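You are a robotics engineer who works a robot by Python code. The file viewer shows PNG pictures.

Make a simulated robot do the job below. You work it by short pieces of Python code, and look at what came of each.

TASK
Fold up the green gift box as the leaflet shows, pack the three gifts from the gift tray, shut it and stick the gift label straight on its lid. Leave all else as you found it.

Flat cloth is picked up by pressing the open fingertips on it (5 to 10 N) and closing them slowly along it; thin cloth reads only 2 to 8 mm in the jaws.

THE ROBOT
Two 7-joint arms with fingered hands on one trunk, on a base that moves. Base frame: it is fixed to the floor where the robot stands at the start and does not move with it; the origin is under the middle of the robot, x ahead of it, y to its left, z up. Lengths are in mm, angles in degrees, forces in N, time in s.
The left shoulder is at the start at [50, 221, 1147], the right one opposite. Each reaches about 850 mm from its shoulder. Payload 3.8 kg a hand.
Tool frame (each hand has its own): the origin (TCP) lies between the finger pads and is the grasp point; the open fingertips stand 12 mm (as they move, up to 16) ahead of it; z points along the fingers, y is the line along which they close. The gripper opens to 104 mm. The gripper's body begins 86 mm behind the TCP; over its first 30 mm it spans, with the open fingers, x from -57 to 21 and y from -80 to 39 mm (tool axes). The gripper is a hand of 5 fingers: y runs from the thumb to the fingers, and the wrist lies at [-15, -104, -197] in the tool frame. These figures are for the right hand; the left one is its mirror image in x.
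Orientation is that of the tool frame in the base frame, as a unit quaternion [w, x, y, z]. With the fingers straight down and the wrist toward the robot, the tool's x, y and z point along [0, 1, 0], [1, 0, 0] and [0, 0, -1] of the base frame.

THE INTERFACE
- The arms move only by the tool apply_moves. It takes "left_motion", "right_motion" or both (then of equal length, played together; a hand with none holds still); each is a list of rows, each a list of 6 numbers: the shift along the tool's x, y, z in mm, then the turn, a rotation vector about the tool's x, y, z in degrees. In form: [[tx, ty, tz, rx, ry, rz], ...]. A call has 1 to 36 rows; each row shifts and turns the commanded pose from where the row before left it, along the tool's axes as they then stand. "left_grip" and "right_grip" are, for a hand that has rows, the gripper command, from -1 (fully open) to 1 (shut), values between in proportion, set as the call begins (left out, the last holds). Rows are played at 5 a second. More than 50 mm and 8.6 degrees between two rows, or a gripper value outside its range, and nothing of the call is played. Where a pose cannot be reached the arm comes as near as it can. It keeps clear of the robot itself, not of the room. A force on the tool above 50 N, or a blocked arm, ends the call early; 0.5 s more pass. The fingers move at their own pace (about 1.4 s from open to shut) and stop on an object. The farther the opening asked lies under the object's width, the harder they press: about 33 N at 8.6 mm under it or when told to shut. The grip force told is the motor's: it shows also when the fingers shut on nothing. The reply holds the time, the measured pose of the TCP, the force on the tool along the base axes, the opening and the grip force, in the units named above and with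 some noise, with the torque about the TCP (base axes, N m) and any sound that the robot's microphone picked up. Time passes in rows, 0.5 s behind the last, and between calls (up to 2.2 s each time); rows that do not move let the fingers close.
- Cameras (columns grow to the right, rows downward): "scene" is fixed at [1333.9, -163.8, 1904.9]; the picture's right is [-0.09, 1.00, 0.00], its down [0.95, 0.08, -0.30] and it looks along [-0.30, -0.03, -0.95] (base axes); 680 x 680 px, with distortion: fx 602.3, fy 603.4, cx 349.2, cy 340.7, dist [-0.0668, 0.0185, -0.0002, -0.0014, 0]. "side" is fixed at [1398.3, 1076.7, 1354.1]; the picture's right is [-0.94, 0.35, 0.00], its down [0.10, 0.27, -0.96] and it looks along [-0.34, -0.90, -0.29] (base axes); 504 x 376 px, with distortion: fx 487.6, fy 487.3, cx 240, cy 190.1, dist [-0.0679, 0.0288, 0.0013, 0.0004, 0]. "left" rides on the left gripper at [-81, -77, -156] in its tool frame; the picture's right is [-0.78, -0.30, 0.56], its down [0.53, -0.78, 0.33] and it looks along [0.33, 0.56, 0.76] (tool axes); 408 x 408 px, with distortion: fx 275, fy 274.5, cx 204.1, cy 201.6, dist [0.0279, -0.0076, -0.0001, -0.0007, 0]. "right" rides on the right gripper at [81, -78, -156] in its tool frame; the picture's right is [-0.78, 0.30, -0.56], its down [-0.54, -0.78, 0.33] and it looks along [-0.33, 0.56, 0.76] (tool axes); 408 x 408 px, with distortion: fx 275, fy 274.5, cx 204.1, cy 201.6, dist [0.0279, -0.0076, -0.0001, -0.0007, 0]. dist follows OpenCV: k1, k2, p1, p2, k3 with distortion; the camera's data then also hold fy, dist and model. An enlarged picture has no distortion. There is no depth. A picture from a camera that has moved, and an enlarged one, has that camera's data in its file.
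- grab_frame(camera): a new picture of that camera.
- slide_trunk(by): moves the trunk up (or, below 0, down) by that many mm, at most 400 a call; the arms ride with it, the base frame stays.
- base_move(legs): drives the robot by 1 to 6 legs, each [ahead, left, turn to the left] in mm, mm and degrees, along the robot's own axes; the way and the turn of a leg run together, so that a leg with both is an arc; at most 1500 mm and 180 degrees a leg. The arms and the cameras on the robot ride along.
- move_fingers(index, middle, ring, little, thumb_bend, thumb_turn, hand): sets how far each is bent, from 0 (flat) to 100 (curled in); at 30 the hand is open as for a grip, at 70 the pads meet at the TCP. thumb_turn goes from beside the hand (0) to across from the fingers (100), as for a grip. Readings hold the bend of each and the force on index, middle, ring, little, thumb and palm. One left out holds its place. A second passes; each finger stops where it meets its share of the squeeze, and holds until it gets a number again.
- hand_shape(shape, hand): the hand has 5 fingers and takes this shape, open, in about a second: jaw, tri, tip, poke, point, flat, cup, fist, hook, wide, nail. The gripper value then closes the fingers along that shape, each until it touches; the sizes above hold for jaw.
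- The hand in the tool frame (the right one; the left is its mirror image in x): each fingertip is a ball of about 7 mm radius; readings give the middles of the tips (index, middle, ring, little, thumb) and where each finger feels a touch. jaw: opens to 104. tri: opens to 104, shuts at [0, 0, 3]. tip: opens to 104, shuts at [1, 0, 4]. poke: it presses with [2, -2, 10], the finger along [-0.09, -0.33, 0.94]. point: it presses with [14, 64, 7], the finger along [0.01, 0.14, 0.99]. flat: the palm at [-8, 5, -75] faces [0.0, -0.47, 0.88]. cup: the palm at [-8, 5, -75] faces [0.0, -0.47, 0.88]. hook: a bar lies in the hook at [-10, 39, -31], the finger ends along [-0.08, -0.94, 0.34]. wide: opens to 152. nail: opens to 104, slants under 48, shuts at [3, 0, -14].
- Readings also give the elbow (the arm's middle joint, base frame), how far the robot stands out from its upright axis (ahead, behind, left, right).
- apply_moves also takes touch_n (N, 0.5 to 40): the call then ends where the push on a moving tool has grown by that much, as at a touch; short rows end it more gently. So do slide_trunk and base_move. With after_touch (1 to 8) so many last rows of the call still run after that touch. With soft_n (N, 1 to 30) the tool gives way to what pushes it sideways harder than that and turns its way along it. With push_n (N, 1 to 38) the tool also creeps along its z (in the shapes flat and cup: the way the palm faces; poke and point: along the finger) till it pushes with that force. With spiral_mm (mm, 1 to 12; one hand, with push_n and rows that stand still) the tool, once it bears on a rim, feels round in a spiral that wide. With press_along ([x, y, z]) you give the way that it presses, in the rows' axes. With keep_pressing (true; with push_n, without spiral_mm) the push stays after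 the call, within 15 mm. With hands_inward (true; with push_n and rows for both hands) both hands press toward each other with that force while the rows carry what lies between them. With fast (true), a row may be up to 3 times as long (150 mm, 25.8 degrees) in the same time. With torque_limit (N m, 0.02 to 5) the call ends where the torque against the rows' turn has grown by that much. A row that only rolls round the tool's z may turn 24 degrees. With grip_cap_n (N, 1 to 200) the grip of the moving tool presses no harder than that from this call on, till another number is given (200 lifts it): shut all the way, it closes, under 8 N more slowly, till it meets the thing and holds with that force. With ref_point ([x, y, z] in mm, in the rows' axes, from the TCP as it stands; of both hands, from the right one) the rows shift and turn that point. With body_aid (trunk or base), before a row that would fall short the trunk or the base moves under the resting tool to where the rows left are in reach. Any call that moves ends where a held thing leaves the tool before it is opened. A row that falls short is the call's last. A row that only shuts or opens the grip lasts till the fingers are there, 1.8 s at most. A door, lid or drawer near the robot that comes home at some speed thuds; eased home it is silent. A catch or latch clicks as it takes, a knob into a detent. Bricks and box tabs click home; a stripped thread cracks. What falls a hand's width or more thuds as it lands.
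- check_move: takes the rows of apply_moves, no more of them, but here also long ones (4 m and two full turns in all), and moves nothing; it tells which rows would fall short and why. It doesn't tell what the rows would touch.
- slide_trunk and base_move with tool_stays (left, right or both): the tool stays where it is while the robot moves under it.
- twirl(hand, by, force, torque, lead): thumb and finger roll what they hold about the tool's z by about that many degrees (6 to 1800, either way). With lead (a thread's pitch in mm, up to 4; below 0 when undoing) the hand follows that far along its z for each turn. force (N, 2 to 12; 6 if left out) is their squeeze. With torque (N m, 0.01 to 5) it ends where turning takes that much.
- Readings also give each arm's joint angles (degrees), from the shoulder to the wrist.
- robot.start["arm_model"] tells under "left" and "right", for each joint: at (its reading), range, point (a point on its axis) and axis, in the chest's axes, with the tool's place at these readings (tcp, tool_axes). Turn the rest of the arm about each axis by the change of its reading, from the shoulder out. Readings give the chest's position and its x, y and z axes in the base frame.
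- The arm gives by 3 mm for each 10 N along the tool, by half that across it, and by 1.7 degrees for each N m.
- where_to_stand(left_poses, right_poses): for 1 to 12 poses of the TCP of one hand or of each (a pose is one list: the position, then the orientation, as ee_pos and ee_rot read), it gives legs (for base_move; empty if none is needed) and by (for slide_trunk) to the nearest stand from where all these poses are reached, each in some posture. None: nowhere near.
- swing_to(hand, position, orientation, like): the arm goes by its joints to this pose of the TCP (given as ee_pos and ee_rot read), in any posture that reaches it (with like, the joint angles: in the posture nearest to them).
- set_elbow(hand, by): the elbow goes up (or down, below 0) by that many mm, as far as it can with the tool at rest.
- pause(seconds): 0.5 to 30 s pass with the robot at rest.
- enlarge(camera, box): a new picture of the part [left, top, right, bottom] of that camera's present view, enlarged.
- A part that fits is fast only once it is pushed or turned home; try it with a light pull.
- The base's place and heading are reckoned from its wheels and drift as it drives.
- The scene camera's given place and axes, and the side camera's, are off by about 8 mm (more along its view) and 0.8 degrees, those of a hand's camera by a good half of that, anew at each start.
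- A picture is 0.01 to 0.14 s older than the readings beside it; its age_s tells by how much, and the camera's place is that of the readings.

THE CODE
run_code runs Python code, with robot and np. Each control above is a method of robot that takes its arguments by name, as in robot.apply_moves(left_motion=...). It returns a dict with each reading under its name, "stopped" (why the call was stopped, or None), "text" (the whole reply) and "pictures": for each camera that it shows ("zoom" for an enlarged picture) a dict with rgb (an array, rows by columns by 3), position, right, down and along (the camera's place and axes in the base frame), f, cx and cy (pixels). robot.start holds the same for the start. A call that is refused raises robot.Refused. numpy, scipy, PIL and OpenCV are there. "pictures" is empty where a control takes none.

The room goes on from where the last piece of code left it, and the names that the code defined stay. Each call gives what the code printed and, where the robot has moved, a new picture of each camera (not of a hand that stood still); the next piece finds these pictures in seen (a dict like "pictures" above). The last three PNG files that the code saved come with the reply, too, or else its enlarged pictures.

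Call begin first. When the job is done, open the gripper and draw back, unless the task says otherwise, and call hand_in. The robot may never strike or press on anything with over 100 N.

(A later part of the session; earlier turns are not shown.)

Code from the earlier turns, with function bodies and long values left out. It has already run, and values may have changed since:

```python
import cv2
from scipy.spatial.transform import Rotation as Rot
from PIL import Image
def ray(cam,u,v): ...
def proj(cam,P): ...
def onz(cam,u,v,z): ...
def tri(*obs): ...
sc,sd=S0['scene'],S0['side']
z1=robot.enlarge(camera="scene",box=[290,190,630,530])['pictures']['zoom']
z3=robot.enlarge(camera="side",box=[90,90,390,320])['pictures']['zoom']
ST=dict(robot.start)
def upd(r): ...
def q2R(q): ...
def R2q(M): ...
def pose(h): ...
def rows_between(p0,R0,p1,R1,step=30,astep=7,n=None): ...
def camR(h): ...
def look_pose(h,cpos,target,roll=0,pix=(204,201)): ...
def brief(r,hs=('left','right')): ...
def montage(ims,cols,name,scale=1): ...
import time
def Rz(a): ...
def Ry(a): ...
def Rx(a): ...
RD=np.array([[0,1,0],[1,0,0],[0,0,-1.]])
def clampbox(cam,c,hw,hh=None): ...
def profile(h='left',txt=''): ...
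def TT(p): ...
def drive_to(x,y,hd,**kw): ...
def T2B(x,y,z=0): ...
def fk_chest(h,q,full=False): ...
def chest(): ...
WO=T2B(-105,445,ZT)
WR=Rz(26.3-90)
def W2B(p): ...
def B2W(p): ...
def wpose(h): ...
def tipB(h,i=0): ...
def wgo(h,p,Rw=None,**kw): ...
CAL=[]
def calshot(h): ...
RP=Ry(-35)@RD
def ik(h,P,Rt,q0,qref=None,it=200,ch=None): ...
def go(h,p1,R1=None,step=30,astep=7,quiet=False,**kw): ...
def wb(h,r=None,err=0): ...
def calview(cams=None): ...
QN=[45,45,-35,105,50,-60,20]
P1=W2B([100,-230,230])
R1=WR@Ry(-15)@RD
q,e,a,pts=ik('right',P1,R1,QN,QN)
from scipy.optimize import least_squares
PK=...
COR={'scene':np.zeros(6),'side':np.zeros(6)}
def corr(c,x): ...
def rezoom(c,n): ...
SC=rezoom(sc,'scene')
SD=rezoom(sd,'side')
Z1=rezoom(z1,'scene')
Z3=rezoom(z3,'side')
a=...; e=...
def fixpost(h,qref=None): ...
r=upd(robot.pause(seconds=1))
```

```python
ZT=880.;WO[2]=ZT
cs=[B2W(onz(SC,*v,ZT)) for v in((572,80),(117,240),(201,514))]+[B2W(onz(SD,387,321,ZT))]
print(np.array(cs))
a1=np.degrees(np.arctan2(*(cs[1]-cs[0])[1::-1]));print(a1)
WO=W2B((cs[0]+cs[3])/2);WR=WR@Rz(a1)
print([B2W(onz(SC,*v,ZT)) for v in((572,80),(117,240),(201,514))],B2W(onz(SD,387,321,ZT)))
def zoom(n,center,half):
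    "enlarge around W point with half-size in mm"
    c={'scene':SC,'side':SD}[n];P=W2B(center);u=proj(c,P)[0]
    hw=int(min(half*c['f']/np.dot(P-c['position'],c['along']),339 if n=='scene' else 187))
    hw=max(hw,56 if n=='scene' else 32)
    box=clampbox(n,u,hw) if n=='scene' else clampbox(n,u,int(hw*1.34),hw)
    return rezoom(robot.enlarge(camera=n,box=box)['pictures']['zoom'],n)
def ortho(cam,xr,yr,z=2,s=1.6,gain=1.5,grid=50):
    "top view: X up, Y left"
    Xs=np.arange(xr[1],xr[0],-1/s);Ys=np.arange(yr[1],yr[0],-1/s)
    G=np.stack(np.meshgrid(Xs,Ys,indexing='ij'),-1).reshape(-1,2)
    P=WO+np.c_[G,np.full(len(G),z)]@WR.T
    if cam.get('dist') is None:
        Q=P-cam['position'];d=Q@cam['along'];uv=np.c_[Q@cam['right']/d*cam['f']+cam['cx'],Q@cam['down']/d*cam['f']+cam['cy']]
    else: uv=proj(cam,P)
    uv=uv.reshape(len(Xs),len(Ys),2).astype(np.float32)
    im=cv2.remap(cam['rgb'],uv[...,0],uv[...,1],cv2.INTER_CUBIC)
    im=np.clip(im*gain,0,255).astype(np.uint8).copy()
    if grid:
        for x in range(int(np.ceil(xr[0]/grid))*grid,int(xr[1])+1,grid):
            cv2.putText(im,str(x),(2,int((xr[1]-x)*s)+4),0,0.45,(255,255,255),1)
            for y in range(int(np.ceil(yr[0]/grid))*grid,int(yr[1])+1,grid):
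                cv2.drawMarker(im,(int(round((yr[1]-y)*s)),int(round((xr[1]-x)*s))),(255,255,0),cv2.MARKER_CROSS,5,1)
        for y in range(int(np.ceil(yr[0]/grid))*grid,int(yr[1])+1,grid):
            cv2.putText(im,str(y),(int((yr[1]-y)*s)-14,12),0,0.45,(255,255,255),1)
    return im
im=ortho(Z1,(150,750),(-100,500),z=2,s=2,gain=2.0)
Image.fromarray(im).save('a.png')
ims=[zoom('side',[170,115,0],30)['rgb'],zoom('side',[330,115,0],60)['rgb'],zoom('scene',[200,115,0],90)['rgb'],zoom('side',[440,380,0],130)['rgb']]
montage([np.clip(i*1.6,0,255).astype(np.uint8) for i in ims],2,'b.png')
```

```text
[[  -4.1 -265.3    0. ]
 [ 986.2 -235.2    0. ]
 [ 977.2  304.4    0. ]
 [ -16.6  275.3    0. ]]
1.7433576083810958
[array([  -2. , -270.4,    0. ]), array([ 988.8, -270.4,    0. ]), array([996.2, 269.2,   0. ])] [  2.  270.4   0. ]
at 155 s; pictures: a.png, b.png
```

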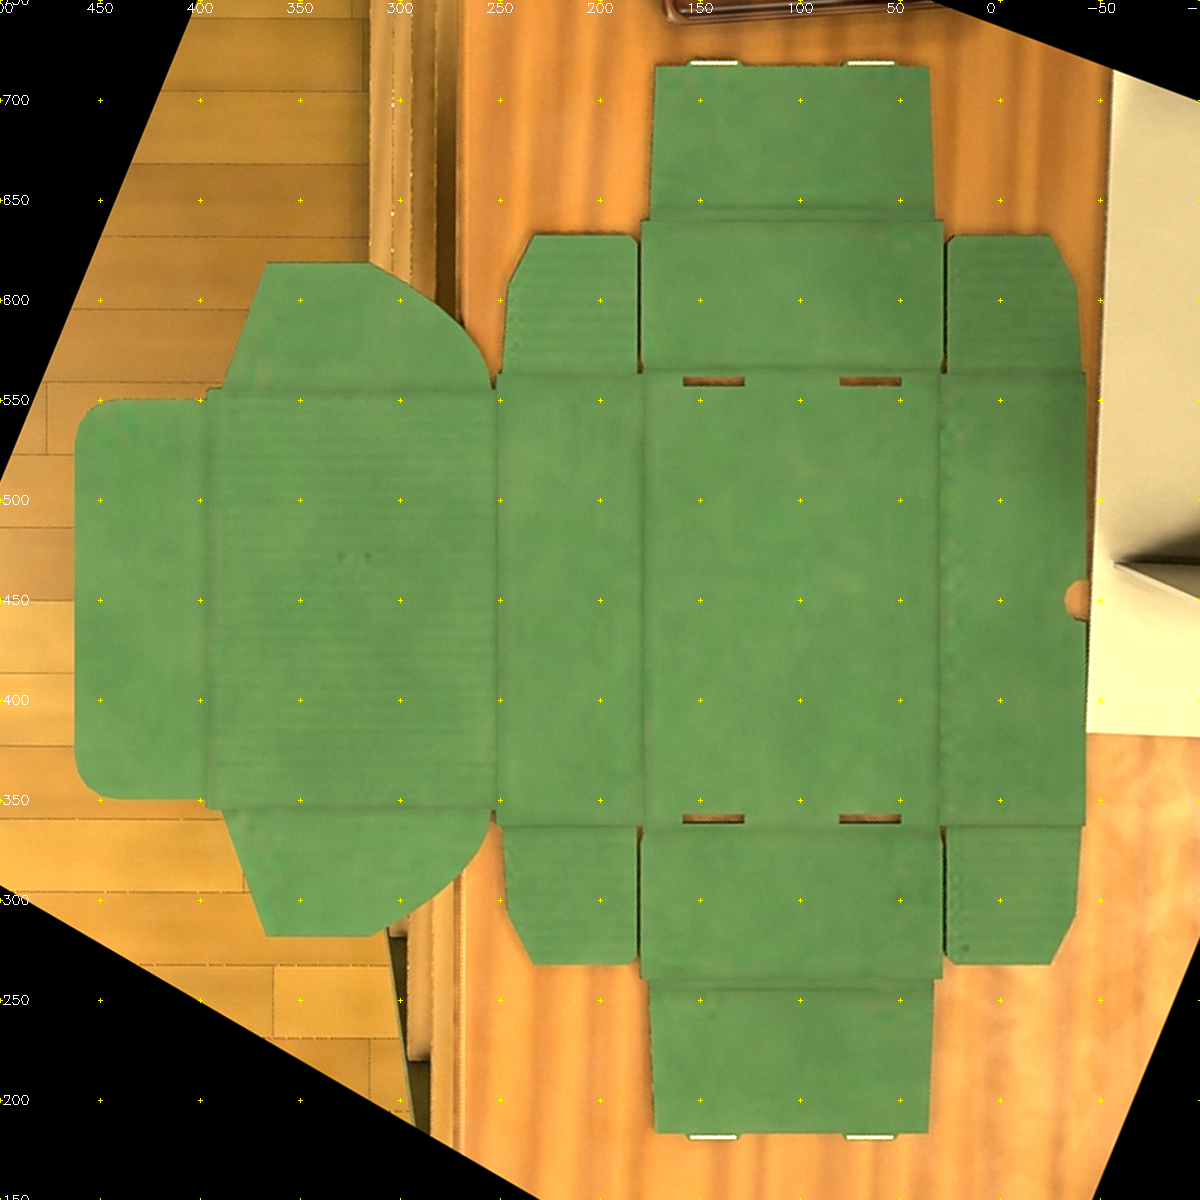

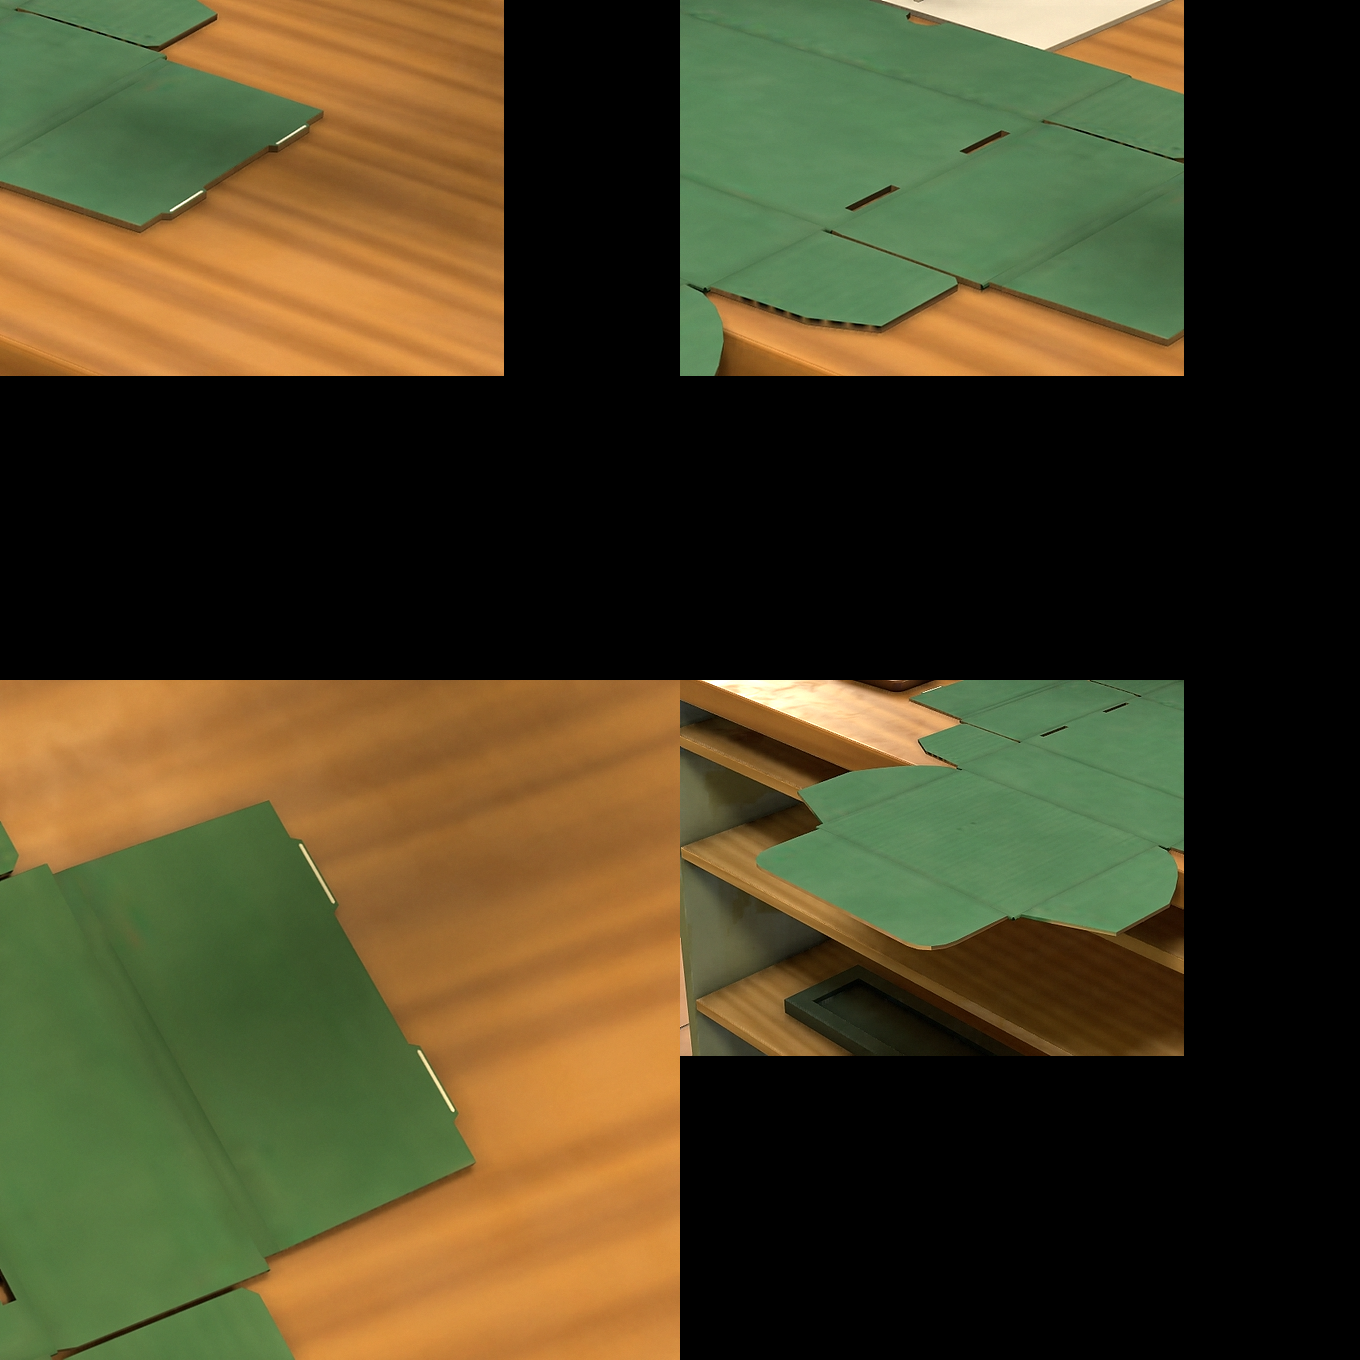

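```python
def mir(P): return [(-u,v) for u,v in P]
def mv(P): return [(u,-v) for u,v in P]
EAR=[(113,77),(182,77),(182,130),(158,142),(113,145)]
WING=[(105.3,150),(120,153),(135,163),(152,183),(168.5,210),(168.5,263),(105.3,285)]
SIDE=[(114,-75.5),(189.5,-75.5),(189.5,75.5),(114,75.5)]
STRIP=[(189.5,-71.5),(195.5,-71.5),(195.5,71.5),(189.5,71.5)]
INN=[(195.5,-71.5),(266.5,-68.5),(266.5,-52),(270,-50),(270,-28),(266.5,-26),(266.5,26),(270,28),(270,50),(266.5,52),(266.5,68.5),(195.5,71.5)]
# name:(parent,poly,hinge point,outward dir)
PAN={'floor':(None,[(-114,-74.5),(114,-74.5),(114,74.5),(-114,74.5)],None,None),
'front':('floor',[(-113,-74.5),(113,-74.5),(113,-146.5),(-113,-146.5)],(0,-74.5),(0,-1)),
'back':('floor',[(-113,74.5),(113,74.5),(113,148),(-113,148)],(0,74.5),(0,1)),
'efr':('front',mv(EAR),(113,0),(1,0)),'efl':('front',mir(mv(EAR)),(-113,0),(-1,0)),
'ebr':('back',EAR,(113,0),(1,0)),'ebl':('back',mir(EAR),(-113,0),(-1,0)),
'lid':('back',[(-105.3,148),(105.3,148),(105.3,293),(-105.3,293)],(0,148),(0,1)),
'wr':('lid',WING,(105.3,0),(1,0)),'wl':('lid',mir(WING),(-105.3,0),(-1,0)),
'tuck':('lid',[(-100,293),(100,293),(100,338),(94,353),(79,359),(-79,359),(-94,353),(-100,338)],(0,293),(0,1)),
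'sr':('floor',SIDE,(114,0),(1,0)),'sl':('floor',mir(SIDE),(-114,0),(-1,0)),
'tr':('sr',STRIP,(189.5,0),(1,0)),'tl':('sl',mir(STRIP),(-189.5,0),(-1,0)),
'ir':('tr',INN,(195.5,0),(1,0)),'il':('tl',mir(INN),(-195.5,0),(-1,0))}
BX={'x':450.5,'y':103.5,'psi':0.,**{k:0. for k in PAN if k!='floor'}}
def panT(B):
    T={};T0=np.eye(4);T0[:3,:3]=Rz(B['psi']);T0[:3,3]=[B['x'],B['y'],1.5+B.get('z',0)];T['floor']=T0
    for k,(par,poly,hp,od) in PAN.items():
        if par is None: continue
        ax=np.cross([od[0],od[1],0],[0,0,1.]);Rm=Rot.from_rotvec(ax*np.radians(B[k])).as_matrix()
        p=np.array([hp[0],hp[1],0.]);Ti=np.eye(4);Ti[:3,:3]=Rm;Ti[:3,3]=p-Rm@p;T[k]=T[par]@Ti
    return T
def ppt(B,k,u,v,n=0):
    return (panT(B)[k]@np.array([u,v,n,1.]))[:3]
def bpt(u,v,z,B=None):
    B=B or BX;return Rz(B['psi'])@np.array([u,v,z],float)+[B['x'],B['y'],0]
def overlay(cam,B=None,gain=1.7,col=(255,60,60),n=1.5):
    B=B or BX;T=panT(B);im=np.clip(cam['rgb']*gain,0,255).astype(np.uint8).copy()
    for k,(par,poly,_,_) in PAN.items():
        P=np.array([[u,v,n,1] for u,v in poly])@T[k].T
        Q=WO+P[:,:3]@WR.T
        if np.min((Q-cam['position'])@cam['along'])<30: continue
        uv=proj(cam,Q)
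        if np.abs(uv).max()>5000: continue
        cv2.polylines(im,[np.round(uv*8).astype(np.int32)],True,col,1,cv2.LINE_AA,3)
    return im
def look(half=290,c=None,ov=True,z=40,name='a.png',hs=None):
    global ZS,ZD
    c=c if c is not None else bpt(0,40,z)
    ZS=zoom('scene',c,half);ZD=zoom('side',c,hs or half*0.75)
    f=lambda cam:(overlay(cam) if ov else np.clip(cam['rgb']*1.7,0,255).astype(np.uint8))
    a=f(ZS);b=cv2.resize(f(ZD),(912,680),interpolation=cv2.INTER_CUBIC)
    Image.fromarray(np.hstack([a,b])).save(name)
def wtri(a,b):
    "a: pixel in look() left half; b: pixel in right half (montage coords)"
    p,e=tri((ZS,*a),(ZD,(b[0]-680)*504/912,b[1]*376/680));return B2W(p),e
r=upd(robot.slide_trunk(by=-100));wb('left',r);wb('right',r);print(B2W(ST['chest position']),ST['robot x, y, heading'])
look(330)
```

```text
left W [118.8 272.6  96.8] F [ 0.2  0.7 -0.6] ff [0.0, 0.1, 0.0, 0.0, 0.1, 0.0] q [25, 58, -13, 123, 37, -70, 36]  
right W [ 103.  -227.6   95.4] F [ 0.2  0.2 -0.1] ff [0.0, 0.0, 0.0, 0.0, 0.0, 0.0] q [34, 48, -23, 125, 28, -79, 41]  
[-421.5    5.3  293.6] [460.2, 737.7, -64.0]
at 157 s; pictures: scene, right, left, side, a.png
```

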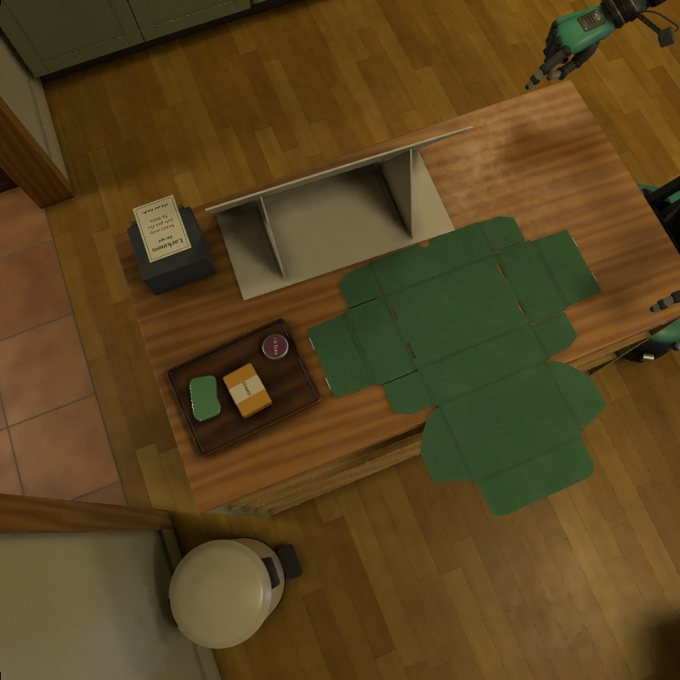

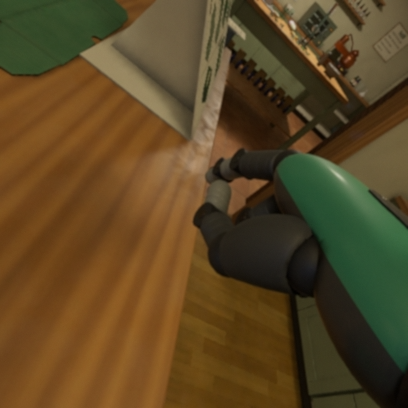

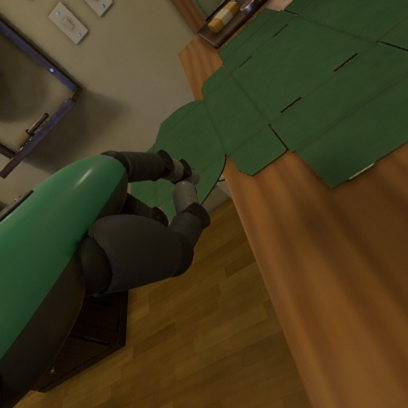

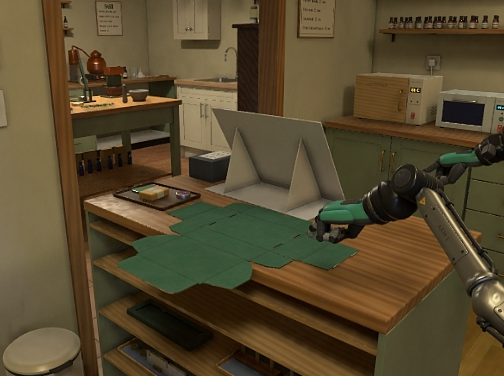

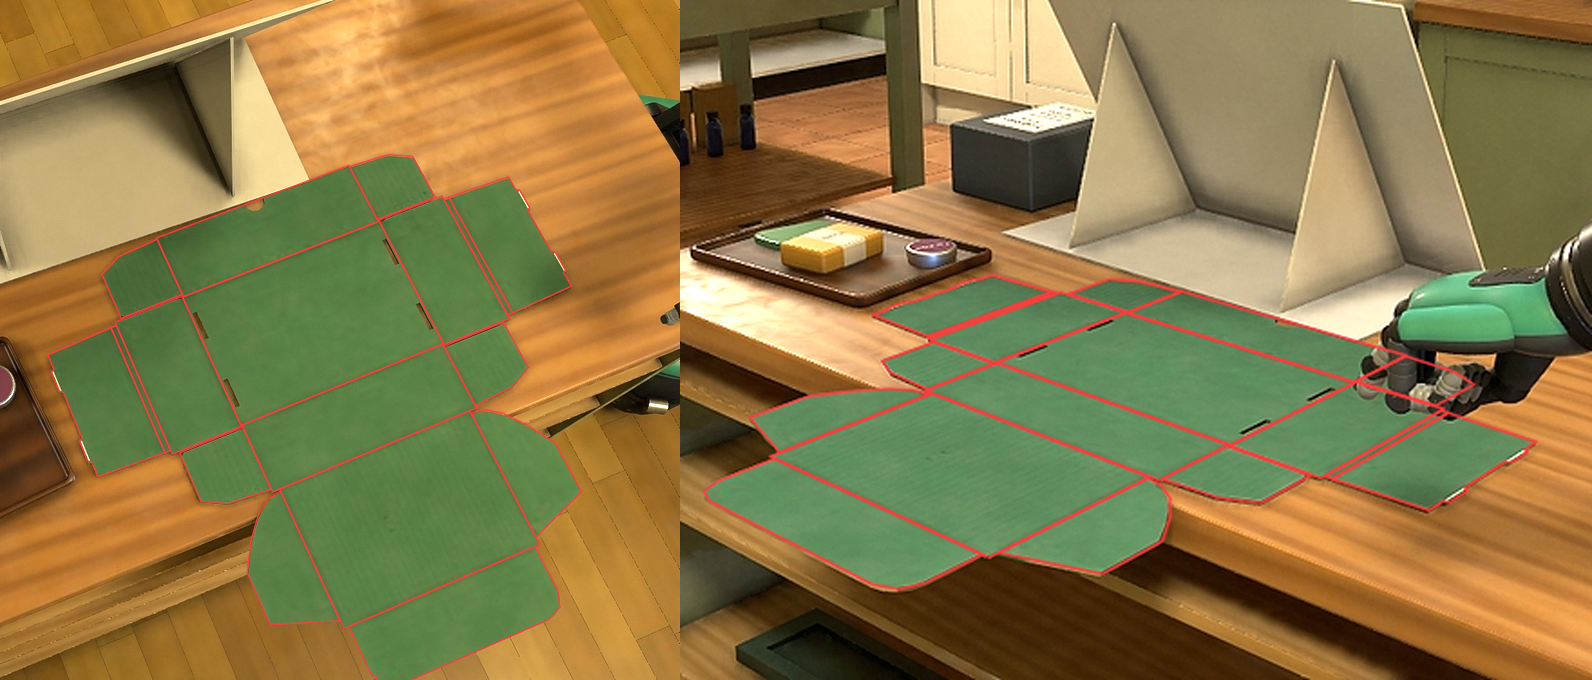

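```python
def wrows(h,path,start=None):
    "path: list of (posW,RW) -> rows"
    p0,R0=start or wpose(h);rows=[]
    for p1,R1 in path:
        p1=np.array(p1,float);R1=R0 if R1 is None else R1
        rows+=rows_between(p0,R0,p1,R1,step=STEP[0],astep=STEP[1]);p0,R0=p1,R1
    return rows
STEP=[12,5]
def wrel(h,d,n,**kw):
    p,Rm=wpose(h);row=[float(x) for x in Rm.T@np.array(d,float)/n]+[0,0,0]
    r=upd(robot.apply_moves(**{h+'_motion':[row]*n},**kw));wb(h,r);return r
def tips(h):
    p,Rm=wpose(h);return np.array([p+Rm@np.array(t) for t in ST[h+'_fingertips']])
upd(robot.hand_shape(shape='jaw',hand='left'))
wgo('left',[200,130,90],RD)
wgo('left',[268,100,22],Ry(-1.2)@RD)
print(tips('left'))
r=wrel('left',[0,0,-14],7,touch_n=2)
r=wrel('left',[0,0,0],5,push_n=7);print(tips('left'))
r=wrel('left',[-10,14,0],4,push_n=7)
r=wrel('left',[-50,6,0],7,push_n=7);print(tips('left'))
BX['x']-=60;BX['y']+=20
look(330)
```

```text
left W [199.3 129.   89.5] F [-0.   0.4 -0.7] ff [0.1, 0.0, 0.1, 0.1, 0.0, 0.1] q [59, 25, -38, 92, 28, -90, 36]  
left W [269.  100.3  20. ] F [-0.6  0.2  0.2] ff [0.1, 0.0, 0.1, 0.0, 0.0, 0.1] q [63, 15, -42, 67, 23, -74, 33]  
[[327.1  92.5  18.5]
 [327.9 111.6  17.3]
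 [328.4 127.6  21.2]
 [322.5 142.4  38.2]
 [210.1  99.4  16.5]]
left W [269.7 100.8  13.1] F [-0.1 -0.2  1.8] ff [0.0, 0.6, 0.0, 0.1, 0.6, 0.0] q [62, 14, -42, 66, 22, -72, 33] STOP stopped in row 6 (left hand): the force on the tool changed by as much as was asked; the commanded pose now lies on the row's line, as far along as the tool got 
left W [269.6 100.5  12.6] F [-1.2  0.4  7.6] ff [0.0, 4.5, 0.0, 0.0, 2.3, 0.0] q [62, 14, -42, 66, 22, -72, 33]  
[[327.7  92.6  11.6]
 [328.5 111.7  10.4]
 [329.  127.7  14.4]
 [323.  142.5  31.3]
 [209.3  99.6   8.2]]
left W [260.  113.2  12. ] F [ 1.4 -2.5  5.5] ff [0.0, 3.5, 0.0, 0.0, 2.1, 0.1] q [60, 17, -41, 71, 23, -73, 33]  
left W [211.1 120.6  11. ] F [ 2.5 -0.8  5.2] ff [0.1, 4.8, 0.0, 0.1, 0.2, 0.1] q [52, 24, -40, 88, 22, -79, 37]  
[[269.2 112.7  10.5]
 [273.3 132.2  10.7]
 [270.4 147.8  13.2]
 [264.2 164.2  31.2]
 [151.5 120.6   7.6]]
at 167 s; pictures: scene, left, side, a.png
```

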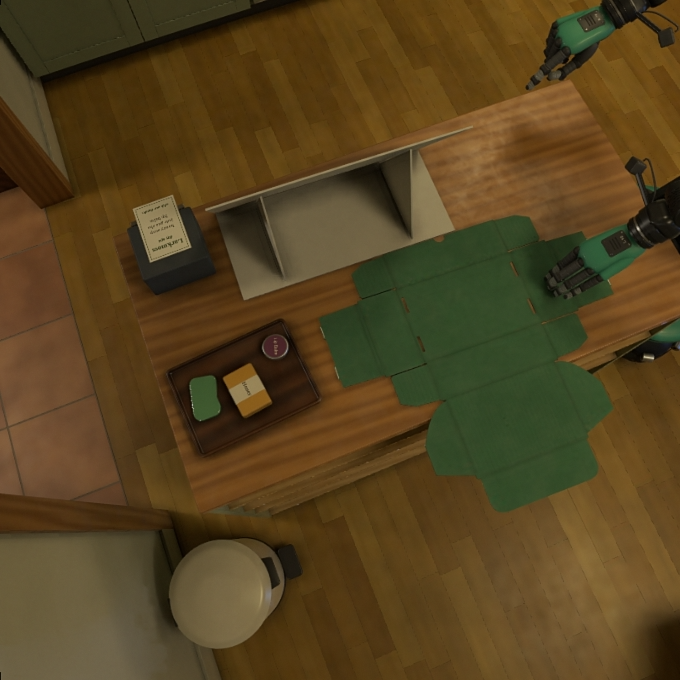

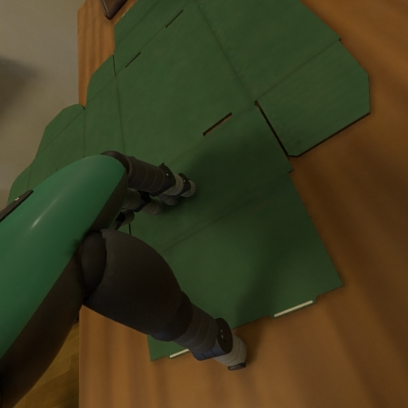

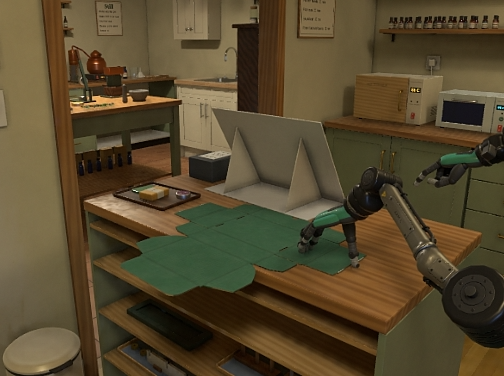

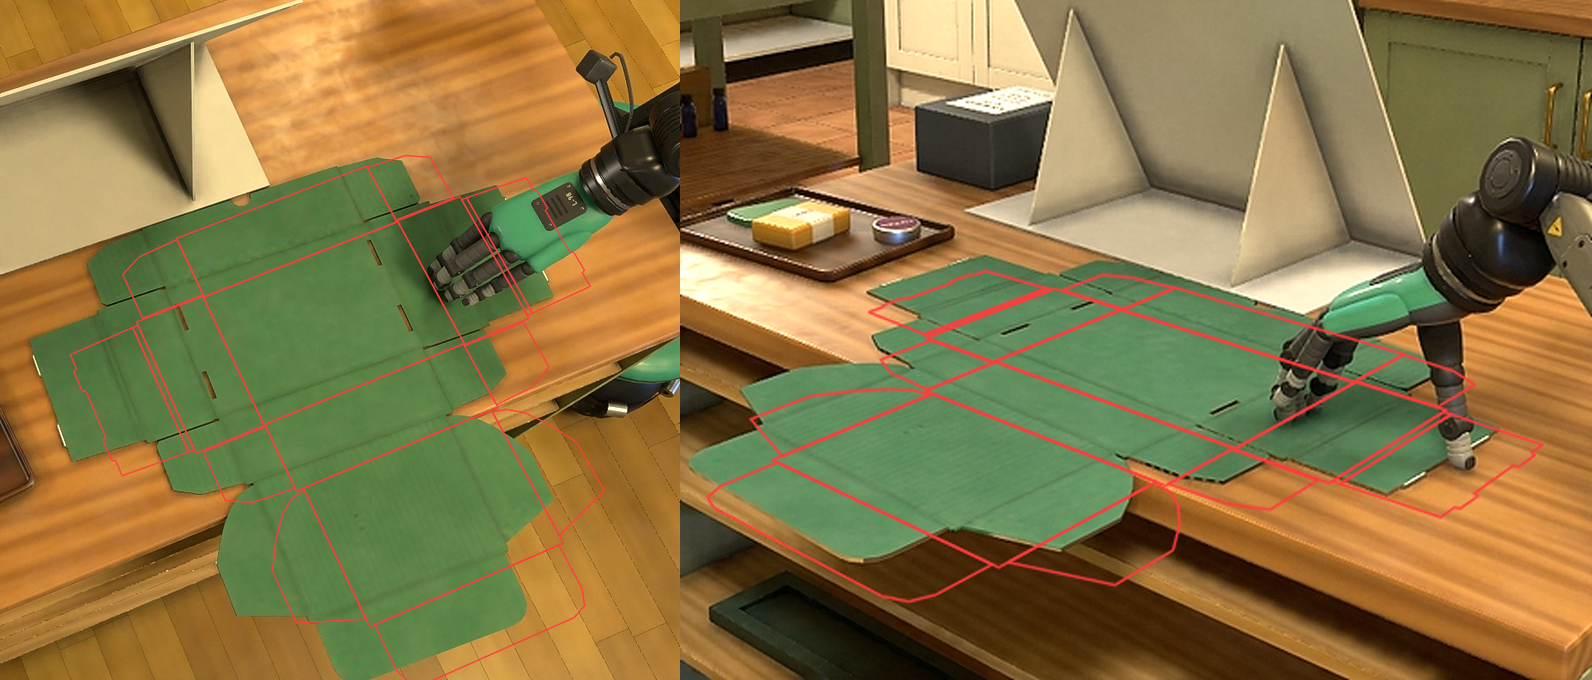

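```python
from scipy.optimize import minimize
r=wrel('left',[0,0,40],4)
def handcaps(h,P=None,Rm=None,tp=None):
    "capsules (a,b,r,name) in W"
    if P is None: P,Rm=wpose(h)
    tp=np.array(ST[h+'_fingertips'] if tp is None else tp,float);s=1 if h=='right' else -1
    m=lambda v:np.array([v[0]*s,v[1],v[2]],float)
    C_=[(m([-15,-104,-197]),m([-15,-75,-158]),40,'wrist'),(m([-15,-72,-154]),m([-15,-66,-146]),36,'flange')]
    KN=[m([11,20,-76]),m([-10,25,-75]),m([-30,20,-77]),m([-47,10,-82])]
    for k in KN: C_.append((m([-15+(k[0]*s+17)*0.6,-42,-117]),k,13,'palm'))
    for i,k in enumerate(KN):
        L1,L2=[(45,50),(48,53),(45,51),(38,45)][i]
        d=tp[i]-k;D=np.linalg.norm(d);e=d/D
        if D>=L1+L2-0.5: j=k+e*L1
        else:
            a=np.clip((L1**2-L2**2+D*D)/(2*D),-L1,L1);n=np.cross(e,[1,0,0]);n/=np.linalg.norm(n)
            j=k+e*a+n*np.sqrt(L1**2-a*a)
        C_+=[(k,j,9.5,'f%dp'%i),(j,tp[i],7.5,'f%dd'%i)]
    tb=m([8,-35,-100]);d=tp[4]-tb;D=np.linalg.norm(d);e=d/D;L1,L2=60,50
    if D>=L1+L2-1: j=tb+e*L1
    else:
        a=(L1**2-L2**2+D*D)/(2*D);n=m([0.5,-0.85,0]);n=n-e*(n@e);n/=np.linalg.norm(n);j=tb+e*a+n*np.sqrt(max(0,L1**2-a*a))
    C_+=[(tb,j,14,'thp'),(j,tp[4],8.5,'thd'),(m([81,-84,-164]),m([81,-84,-164]),20,'cam'),(m([81,-84,-164]),m([15,-80,-160]),7,'camarm')]
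    return [(P+Rm@a,P+Rm@b,r_,n) for a,b,r_,n in C_]
def drawcaps(im,cam,caps,col=255,pad=4,thin=False):
    for a,b,r_,n in caps:
        A,B_=W2B(a),W2B(b);d=min(np.dot(A-cam['position'],cam['along']),np.dot(B_-cam['position'],cam['along']))
        if d<30: continue
        u=proj(cam,[A,B_]);t=int(2*(r_+pad)*cam['f']/d)
        if np.abs(u).max()<1e4: cv2.line(im,tuple(int(x) for x in u[0]),tuple(int(x) for x in u[1]),col,1 if thin else max(1,t))
def armcaps(h):
    P,Rm=wpose(h);s=1 if h=='right' else -1
    return [(P+Rm@np.array([-15*s,-104,-197.]),B2W(ST[h+'_elbow']),45,'fore')]
def masks(cam):
    f=cv2.GaussianBlur(cam['rgb'],(3,3),0).astype(float)+1
    g=(f[...,1]>f[...,0]*1.17)&(f[...,1]>f[...,2]*1.2);w=(f[...,0]>f[...,1]*1.0)
    ig=np.zeros(g.shape,np.uint8)
    for h in('left','right'): drawcaps(ig,cam,handcaps(h)+armcaps(h),pad=7)
    return (g.astype(np.float32)-w)*(ig==0)
def pj(cam,Q):
    Q=Q-cam['position'];d=np.maximum(Q@cam['along'],20)
    return np.c_[Q@cam['right']/d*cam['f']+cam['cx'],Q@cam['down']/d*cam['f']+cam['cy']]
def rend(cam,B):
    T=panT(B);m=np.zeros(cam['rgb'].shape[:2],np.uint8)
    for k,(par,poly,_,_) in PAN.items():
        P=np.array([[u,v,0.8,1] for u,v in poly])@T[k].T
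        cv2.fillPoly(m,[np.round(pj(cam,WO+P[:,:3]@WR.T)*16).astype(np.int32)],255,cv2.LINE_8,4)
    return m
def fit(keys,cams=None,span=None,wts=None):
    cams=cams or [ZS,ZD];Ms=[masks(c) for c in cams]
    def cost(x):
        B=dict(BX);B.update(zip(keys,x))
        return -sum(float((cv2.multiply(M,rend(c,B).astype(np.float32))).sum())/255 for c,M in zip(cams,Ms))
    x=np.array([BX[k] for k in keys],float);best=cost(x)
    for st in (span or (16,8,4,2,1,0.5)):
        for it in range(8):
            imp=False
            for i,k in enumerate(keys):
                for sg in(1,-1):
                    while True:
                        y=x.copy();y[i]+=sg*st*(0.4 if k=='psi' else 1);c=cost(y)
                        if c<best-1: x,best,imp=y,c,True
                        else: break
            if not imp:break
    BX.update(zip(keys,[float(v) for v in x]));print({k:round(BX[k],1) for k in keys})
def show(name='a.png',ov=True,hands=False):
    f=lambda cam:(overlay(cam) if ov else np.clip(cam['rgb']*1.7,0,255).astype(np.uint8))
    a,b=f(ZS),f(ZD)
    if hands:
        for im,cam in((a,ZS),(b,ZD)):
            for h in('left','right'): drawcaps(im,cam,handcaps(h),(255,255,0),thin=True)
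    Image.fromarray(np.hstack([a,cv2.resize(b,(912,680),interpolation=cv2.INTER_CUBIC)])).save(name)
look(330);t=time.time();fit(['x','y','psi']);print(time.time()-t);show(hands=True)
```

```text
left W [209.8 122.   46.6] F [ 0.8  0.4 -0.5] ff [0.1, 0.1, 0.0, 0.0, 0.1, 0.0] q [56, 23, -38, 88, 24, -84, 36]  
{'x': 426.5, 'y': 105.0, 'psi': -3.2}
0.6334583759307861
at 168 s; pictures: scene, left, side, a.png
```

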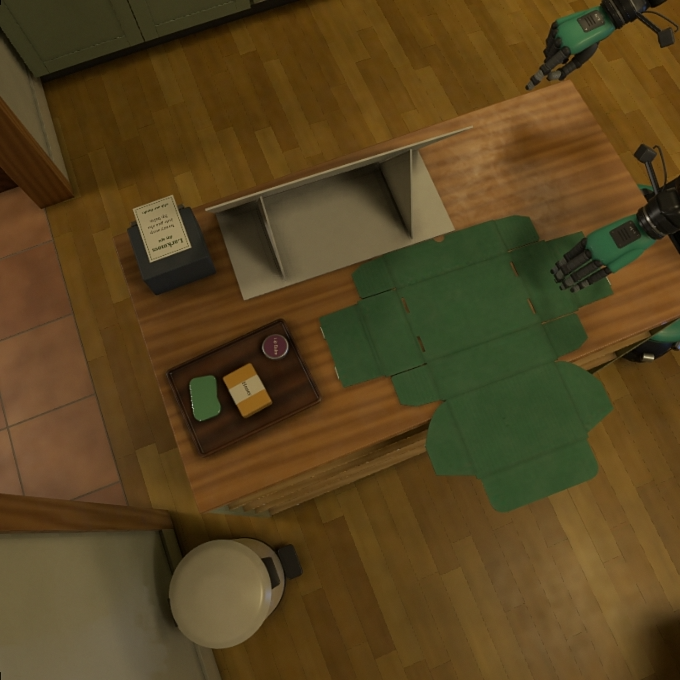

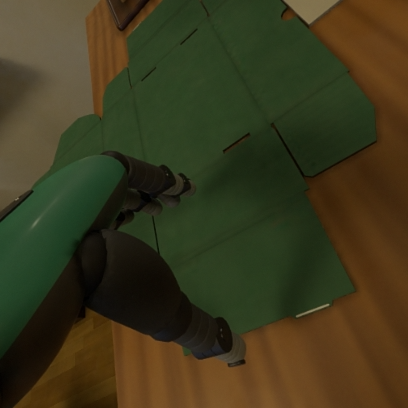

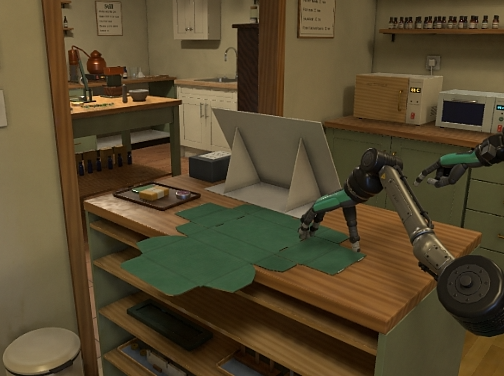

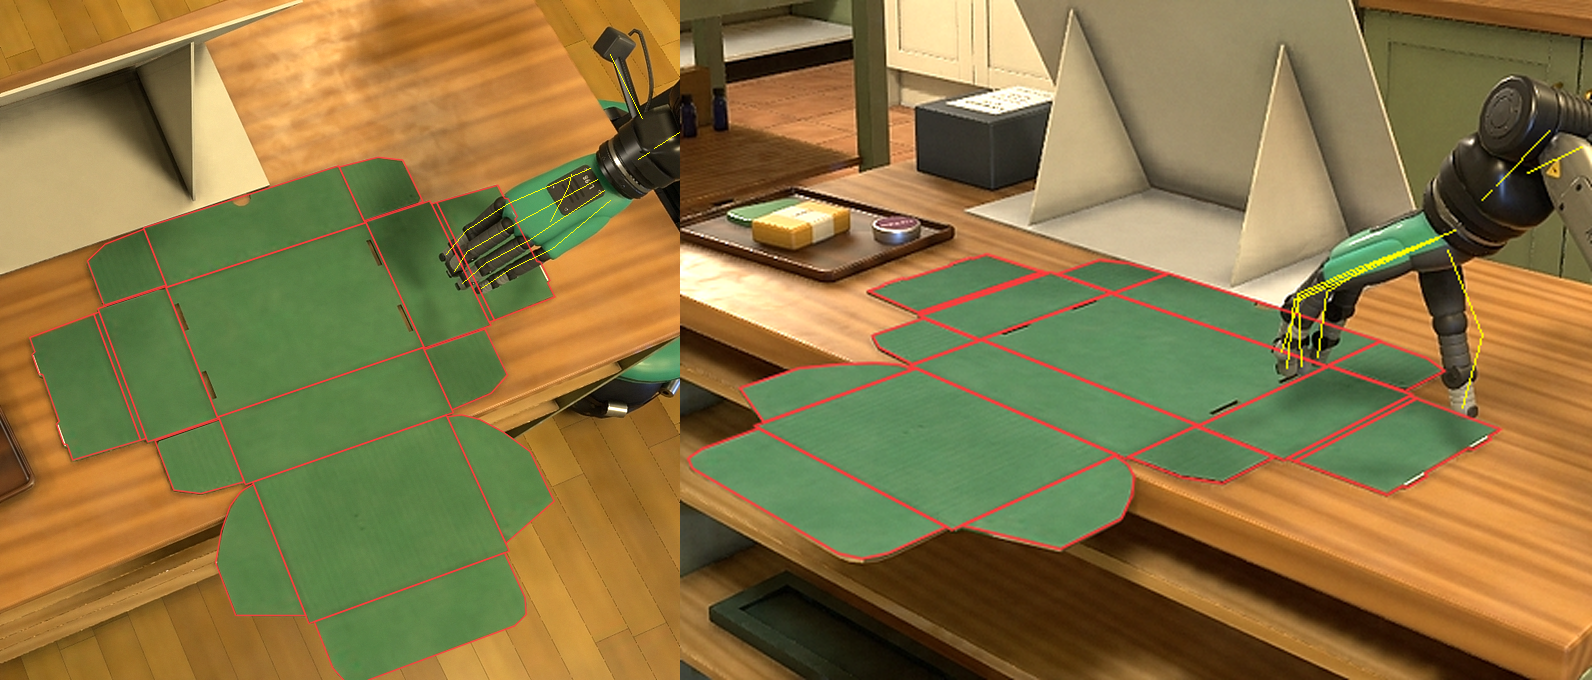

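```python
def fingers(h,wait=0.8,**kw):
    r=upd(robot.move_fingers(hand=h,**kw))
    if wait: r=upd(robot.pause(seconds=wait))
    return r
def tip_to(h,p,Rw,i=0,t=None,**kw):
    t=np.array(ST[h+'_fingertips'][i]) if t is None else np.array(t)
    return wgo(h,np.array(p,float)-Rw@t,Rw,**kw)
wrel('left',[0,0,30],2)
fingers('left',index=12,middle=18,ring=18,little=0,thumb_bend=10,thumb_turn=0)
print(ST['left_fingertips'])
RF=Ry(-18)@RD
tip_to('left',[345,135,25],RF,1);print(tips('left'))
r=wrel('left',[0,0,-20],10,touch_n=2)
r=wrel('left',[0,0,0],5,push_n=5,press_along=list(RF.T@[0,0,-1]));print(tips('left'))
for k in range(3):
    r=wrel('left',[-14,3,0],4,push_n=5,press_along=list(RF.T@[0,0,-1]))
print(tips('left'))
look(330);fit(['x','y','psi']);show(hands=True)
```

```text
left W [211.3 121.6  77.5] F [-0.2 -1.2 -1.5] ff [0.0, 0.0, 0.0, 0.0, 0.0, 0.0] q [58, 22, -37, 89, 25, -88, 35]  
[[-9.6, 82.9, -11.5], [11.0, 80.6, -1.0], [29.6, 77.0, -6.7], [54.5, 77.1, -37.8], [-93.3, -60.2, -53.2]]
left W [267.3 123.2   1.5] F [ 0.1 -0.5  0.2] ff [0.1, 0.1, 0.0, 0.1, 0.0, 0.1] q [49, 22, -41, 83, 8, -59, 42]  
[[342.5 113.8  38.2]
 [342.3 134.2  27.1]
 [337.3 152.1  31. ]
 [327.4 176.6  59.8]
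 [199.3  15.8  72.8]]
left W [267.8 124.3 -16.7] F [-0.1  0.9  2.6] ff [0.0, 2.3, 0.1, 0.1, 0.0, 0.0] q [48, 22, -41, 81, 6, -57, 43] STOP stopped in row 10 (left hand): the force on the tool changed by as much as was asked; the commanded pose now lies on the row's line, as far along as the tool got 
left W [269.  123.  -18.3] F [-0.3  0.1  3.4] ff [0.0, 4.4, 0.0, 0.0, 0.0, 0.1] q [48, 22, -41, 81, 6, -56, 43]  
[[343.7 113.6  19.4]
 [345.5 133.6   7.4]
 [338.6 151.8  12.2]
 [328.3 176.3  41. ]
 [200.2  15.3  51.8]]
left W [253.8 126.  -19. ] F [ 2.6 -1.1  4.9] ff [0.1, 5.2, 0.0, 0.0, 0.0, 0.1] q [45, 24, -40, 85, 5, -57, 44]  
left W [239.3 129.4 -20.5] F [ 1.8 -1.7  4.7] ff [0.0, 4.3, 0.0, 0.0, 0.1, 0.0] q [43, 26, -40, 89, 5, -59, 44]  
left W [226.1 129.6 -21.7] F [ 1.  -2.   3.5] ff [0.0, 2.5, 0.3, 0.1, 0.1, 0.0] q [41, 27, -40, 93, 5, -60, 45]  
[[300.9 119.9  15.6]
 [303.9 141.7   7.4]
 [298.  158.2   9.3]
 [285.9 182.7  37.3]
 [157.1  22.2  48.7]]
{'x': 418.5, 'y': 105.0, 'psi': -4.0}
at 181 s; pictures: scene, left, side, a.png
```

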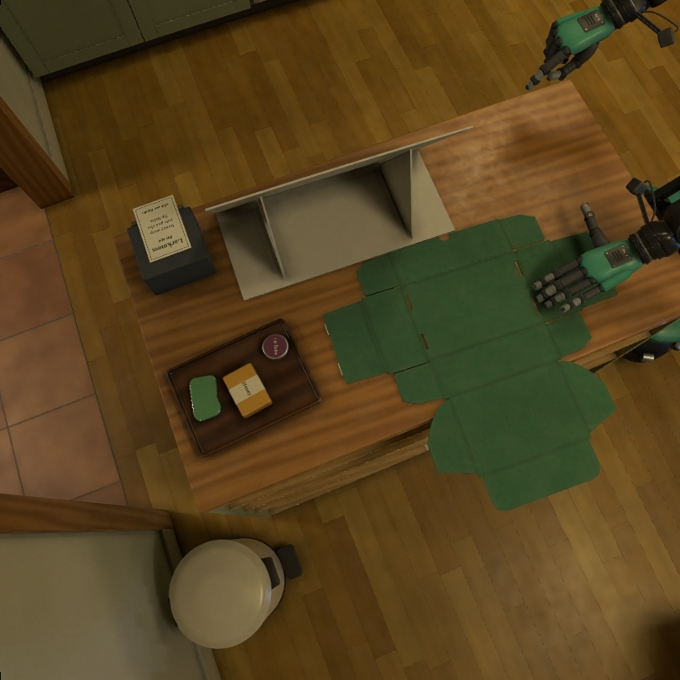

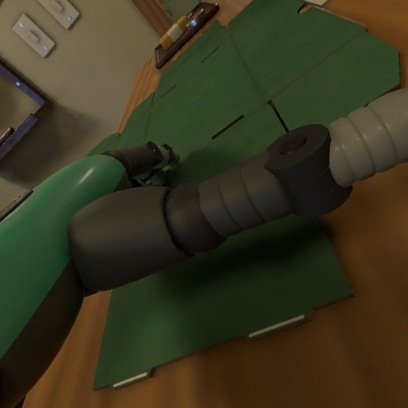

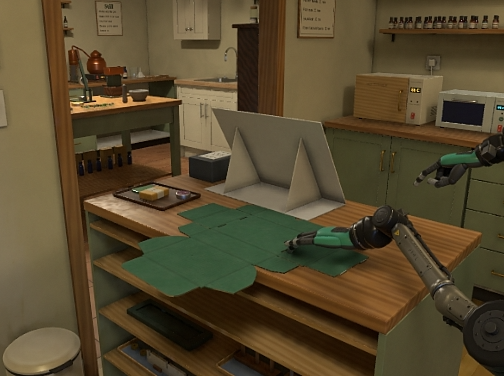

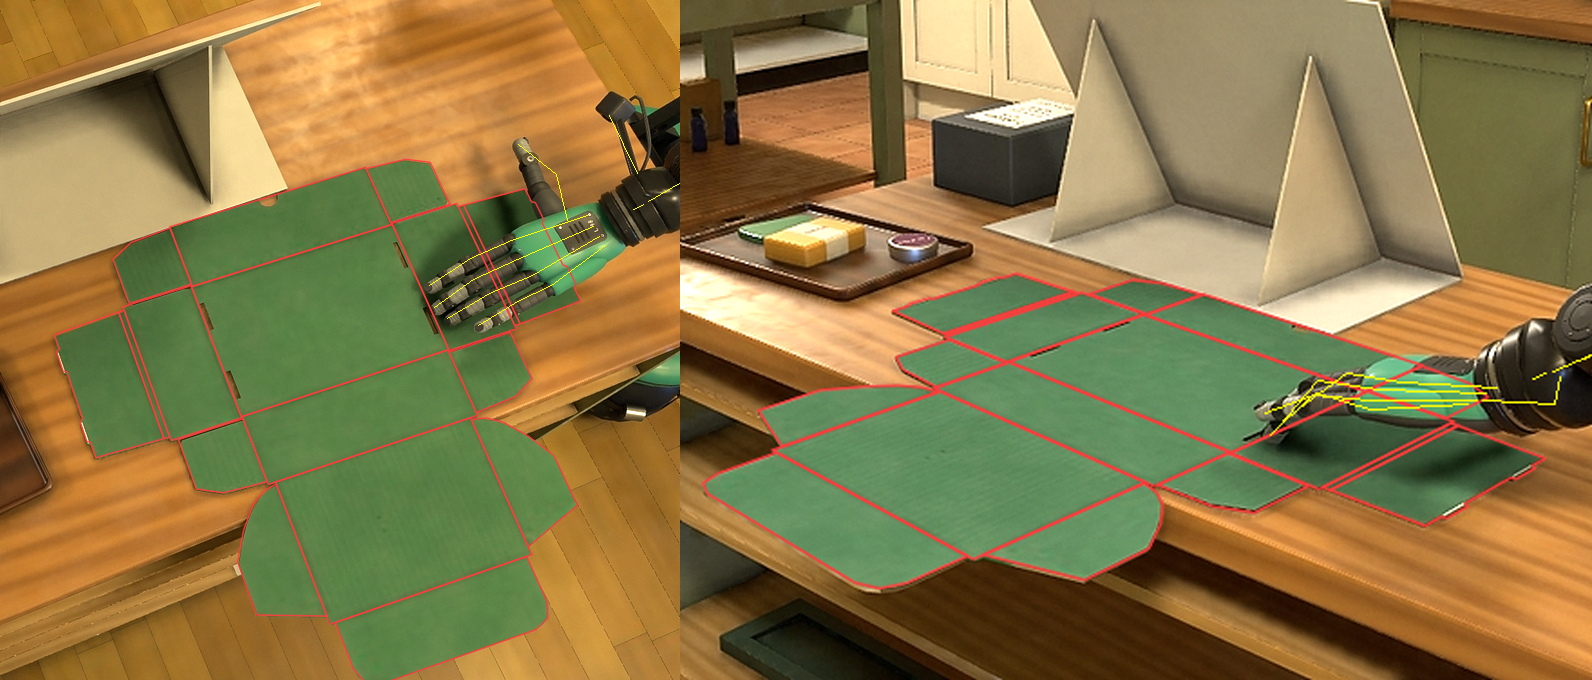

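```python
wrel('left',[-30,0,100],6)
def frame(z,y):
    z=np.array(z,float);z/=np.linalg.norm(z);y=np.array(y,float);y-=z*(y@z);y/=np.linalg.norm(y)
    return np.c_[np.cross(y,z),y,z]
def wik(h,p,Rw,q0=None,qref=None,shift=(0,0,0)):
    cp,cR=chest();return ik(h,W2B(p),WR@Rw,q0 if q0 is not None else QN,qref if qref is not None else QN,ch=(cp+WR@np.array(shift,float),cR))
pw=ppt(BX,'wl',-143,238);print(pw)
for shift in ((0,0,0),(0,100,0),(40,100,-100)):
  for nm,Rw in (('down',Rz(-25)@frame([1,0,-.1],[0,0,1])),('up',Rz(0)@frame([1,0,0],[0,0,-1])),('up15',Rz(-15)@frame([1,0,0],[0,0,-1]))):
    for q0 in ([45,45,-35,60,50,30,20],[45,30,-20,60,-90,30,-60],[45,30,-20,60,-90,-30,-60],[45,30,-20,60,90,30,120]):
        q,e,a,pts=wik('left',pw,Rw,q0,q0,shift)
        if e<2 and a<1: print(shift,nm,q,pts[3])
print(B2W(ST['chest position']))
```

```text
left W [195.9 134.9  77.9] F [0.4 0.5 0.6] ff [0.0, 0.1, 0.0, 0.0, 0.0, 0.0] q [45, 30, -35, 106, 12, -76, 41]  
[292.5 352.4   1.5]
(0, 0, 0) up [  31.6   23.3   -4.3   79.4 -157.9   50.4    1.8] [-230.2  334.    56.5]
(0, 0, 0) up [  49.6   51.1  -51.4   79.4   33.5  -36.8 -141.9] [-216.3  433.   153.4]
(0, 0, 0) up15 [ 76.7 -19.6  92.1  73.9 161.   65.8 -88.9] [-108.3  146.5  190. ]
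(0, 0, 0) up15 [  35.6   39.1  -18.    73.8 -125.6   43.1  -14.7] [-230.9  397.6   98.4]
(0, 0, 0) up15 [ 105.4   50.9 -138.2   73.7  132.4    0.4  158.1] [-166.5  433.1  296.4]
(0, 100, 0) down [ 54.1  19.7 -52.8  15.3  31.2  71.   28. ] [-151.1  394.7  109.9]
(0, 100, 0) down [  54.6   20.   -57.    15.1 -144.7  -71.4 -152.4] [-150.5  394.8  110.6]
(0, 100, 0) down [  55.2   19.7  -59.5   14.1 -142.3  -72.  -152.3] [-149.   392.7  111.6]
(0, 100, 0) down [ 55.2  19.7 -59.6  14.   37.7  72.   27.7] [-148.9  392.5  111.7]
(0, 100, 0) up [  47.4   39.4  -47.8   83.3   19.3  -47.6 -135. ] [-197.2  488.1  119.4]
(0, 100, 0) up15 [  33.2   24.8  -14.1   81.2 -146.7   49.4   -5.3] [-224.6  436.6   61.3]
(0, 100, 0) up15 [  53.5   47.9  -57.4   81.3   43.4  -33.3 -155.1] [-200.4  519.9  153.2]
(40, 100, -100) down [ 35.9  44.6 -40.5  72.1  41.3  44.9  13.8] [-200.   512.4    6. ]
(40, 100, -100) down [  29.7   37.4  -25.6   72.1 -157.3  -40.8 -156.6] [-210.2  488.7  -21.9]
(40, 100, -100) down [  31.2   39.6  -29.5   72.  -151.8  -41.8 -159.5] [-207.7  496.   -14.4]
(40, 100, -100) down [ 31.2  39.6 -29.5  72.   28.2  41.8  20.5] [-207.7  496.   -14.5]
(40, 100, -100) up [  36.5   32.9  -21.8  102.1 -161.    68.4   28.5] [-180.5  469.6  -16.3]
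(40, 100, -100) up [  45.5   45.3  -37.8  102.1   25.1  -63.6 -138.4] [-172.4  514.8   32.7]
(40, 100, -100) up15 [ 32.4   2.4  10.7 100.2  17.8 -76.5 158.8] [-180.7  338.2  -61.9]
(40, 100, -100) up15 [  32.9   32.7  -12.4  100.2 -144.5   64.1    4.6] [-193.1  473.1  -22.7]
(40, 100, -100) up15 [  46.1   53.2  -38.6  100.2   44.9  -50.9 -156.9] [-188.5  543.5   56.3]
[-419.7    5.2  292.9]
at 182 s; pictures: scene, left, side
```

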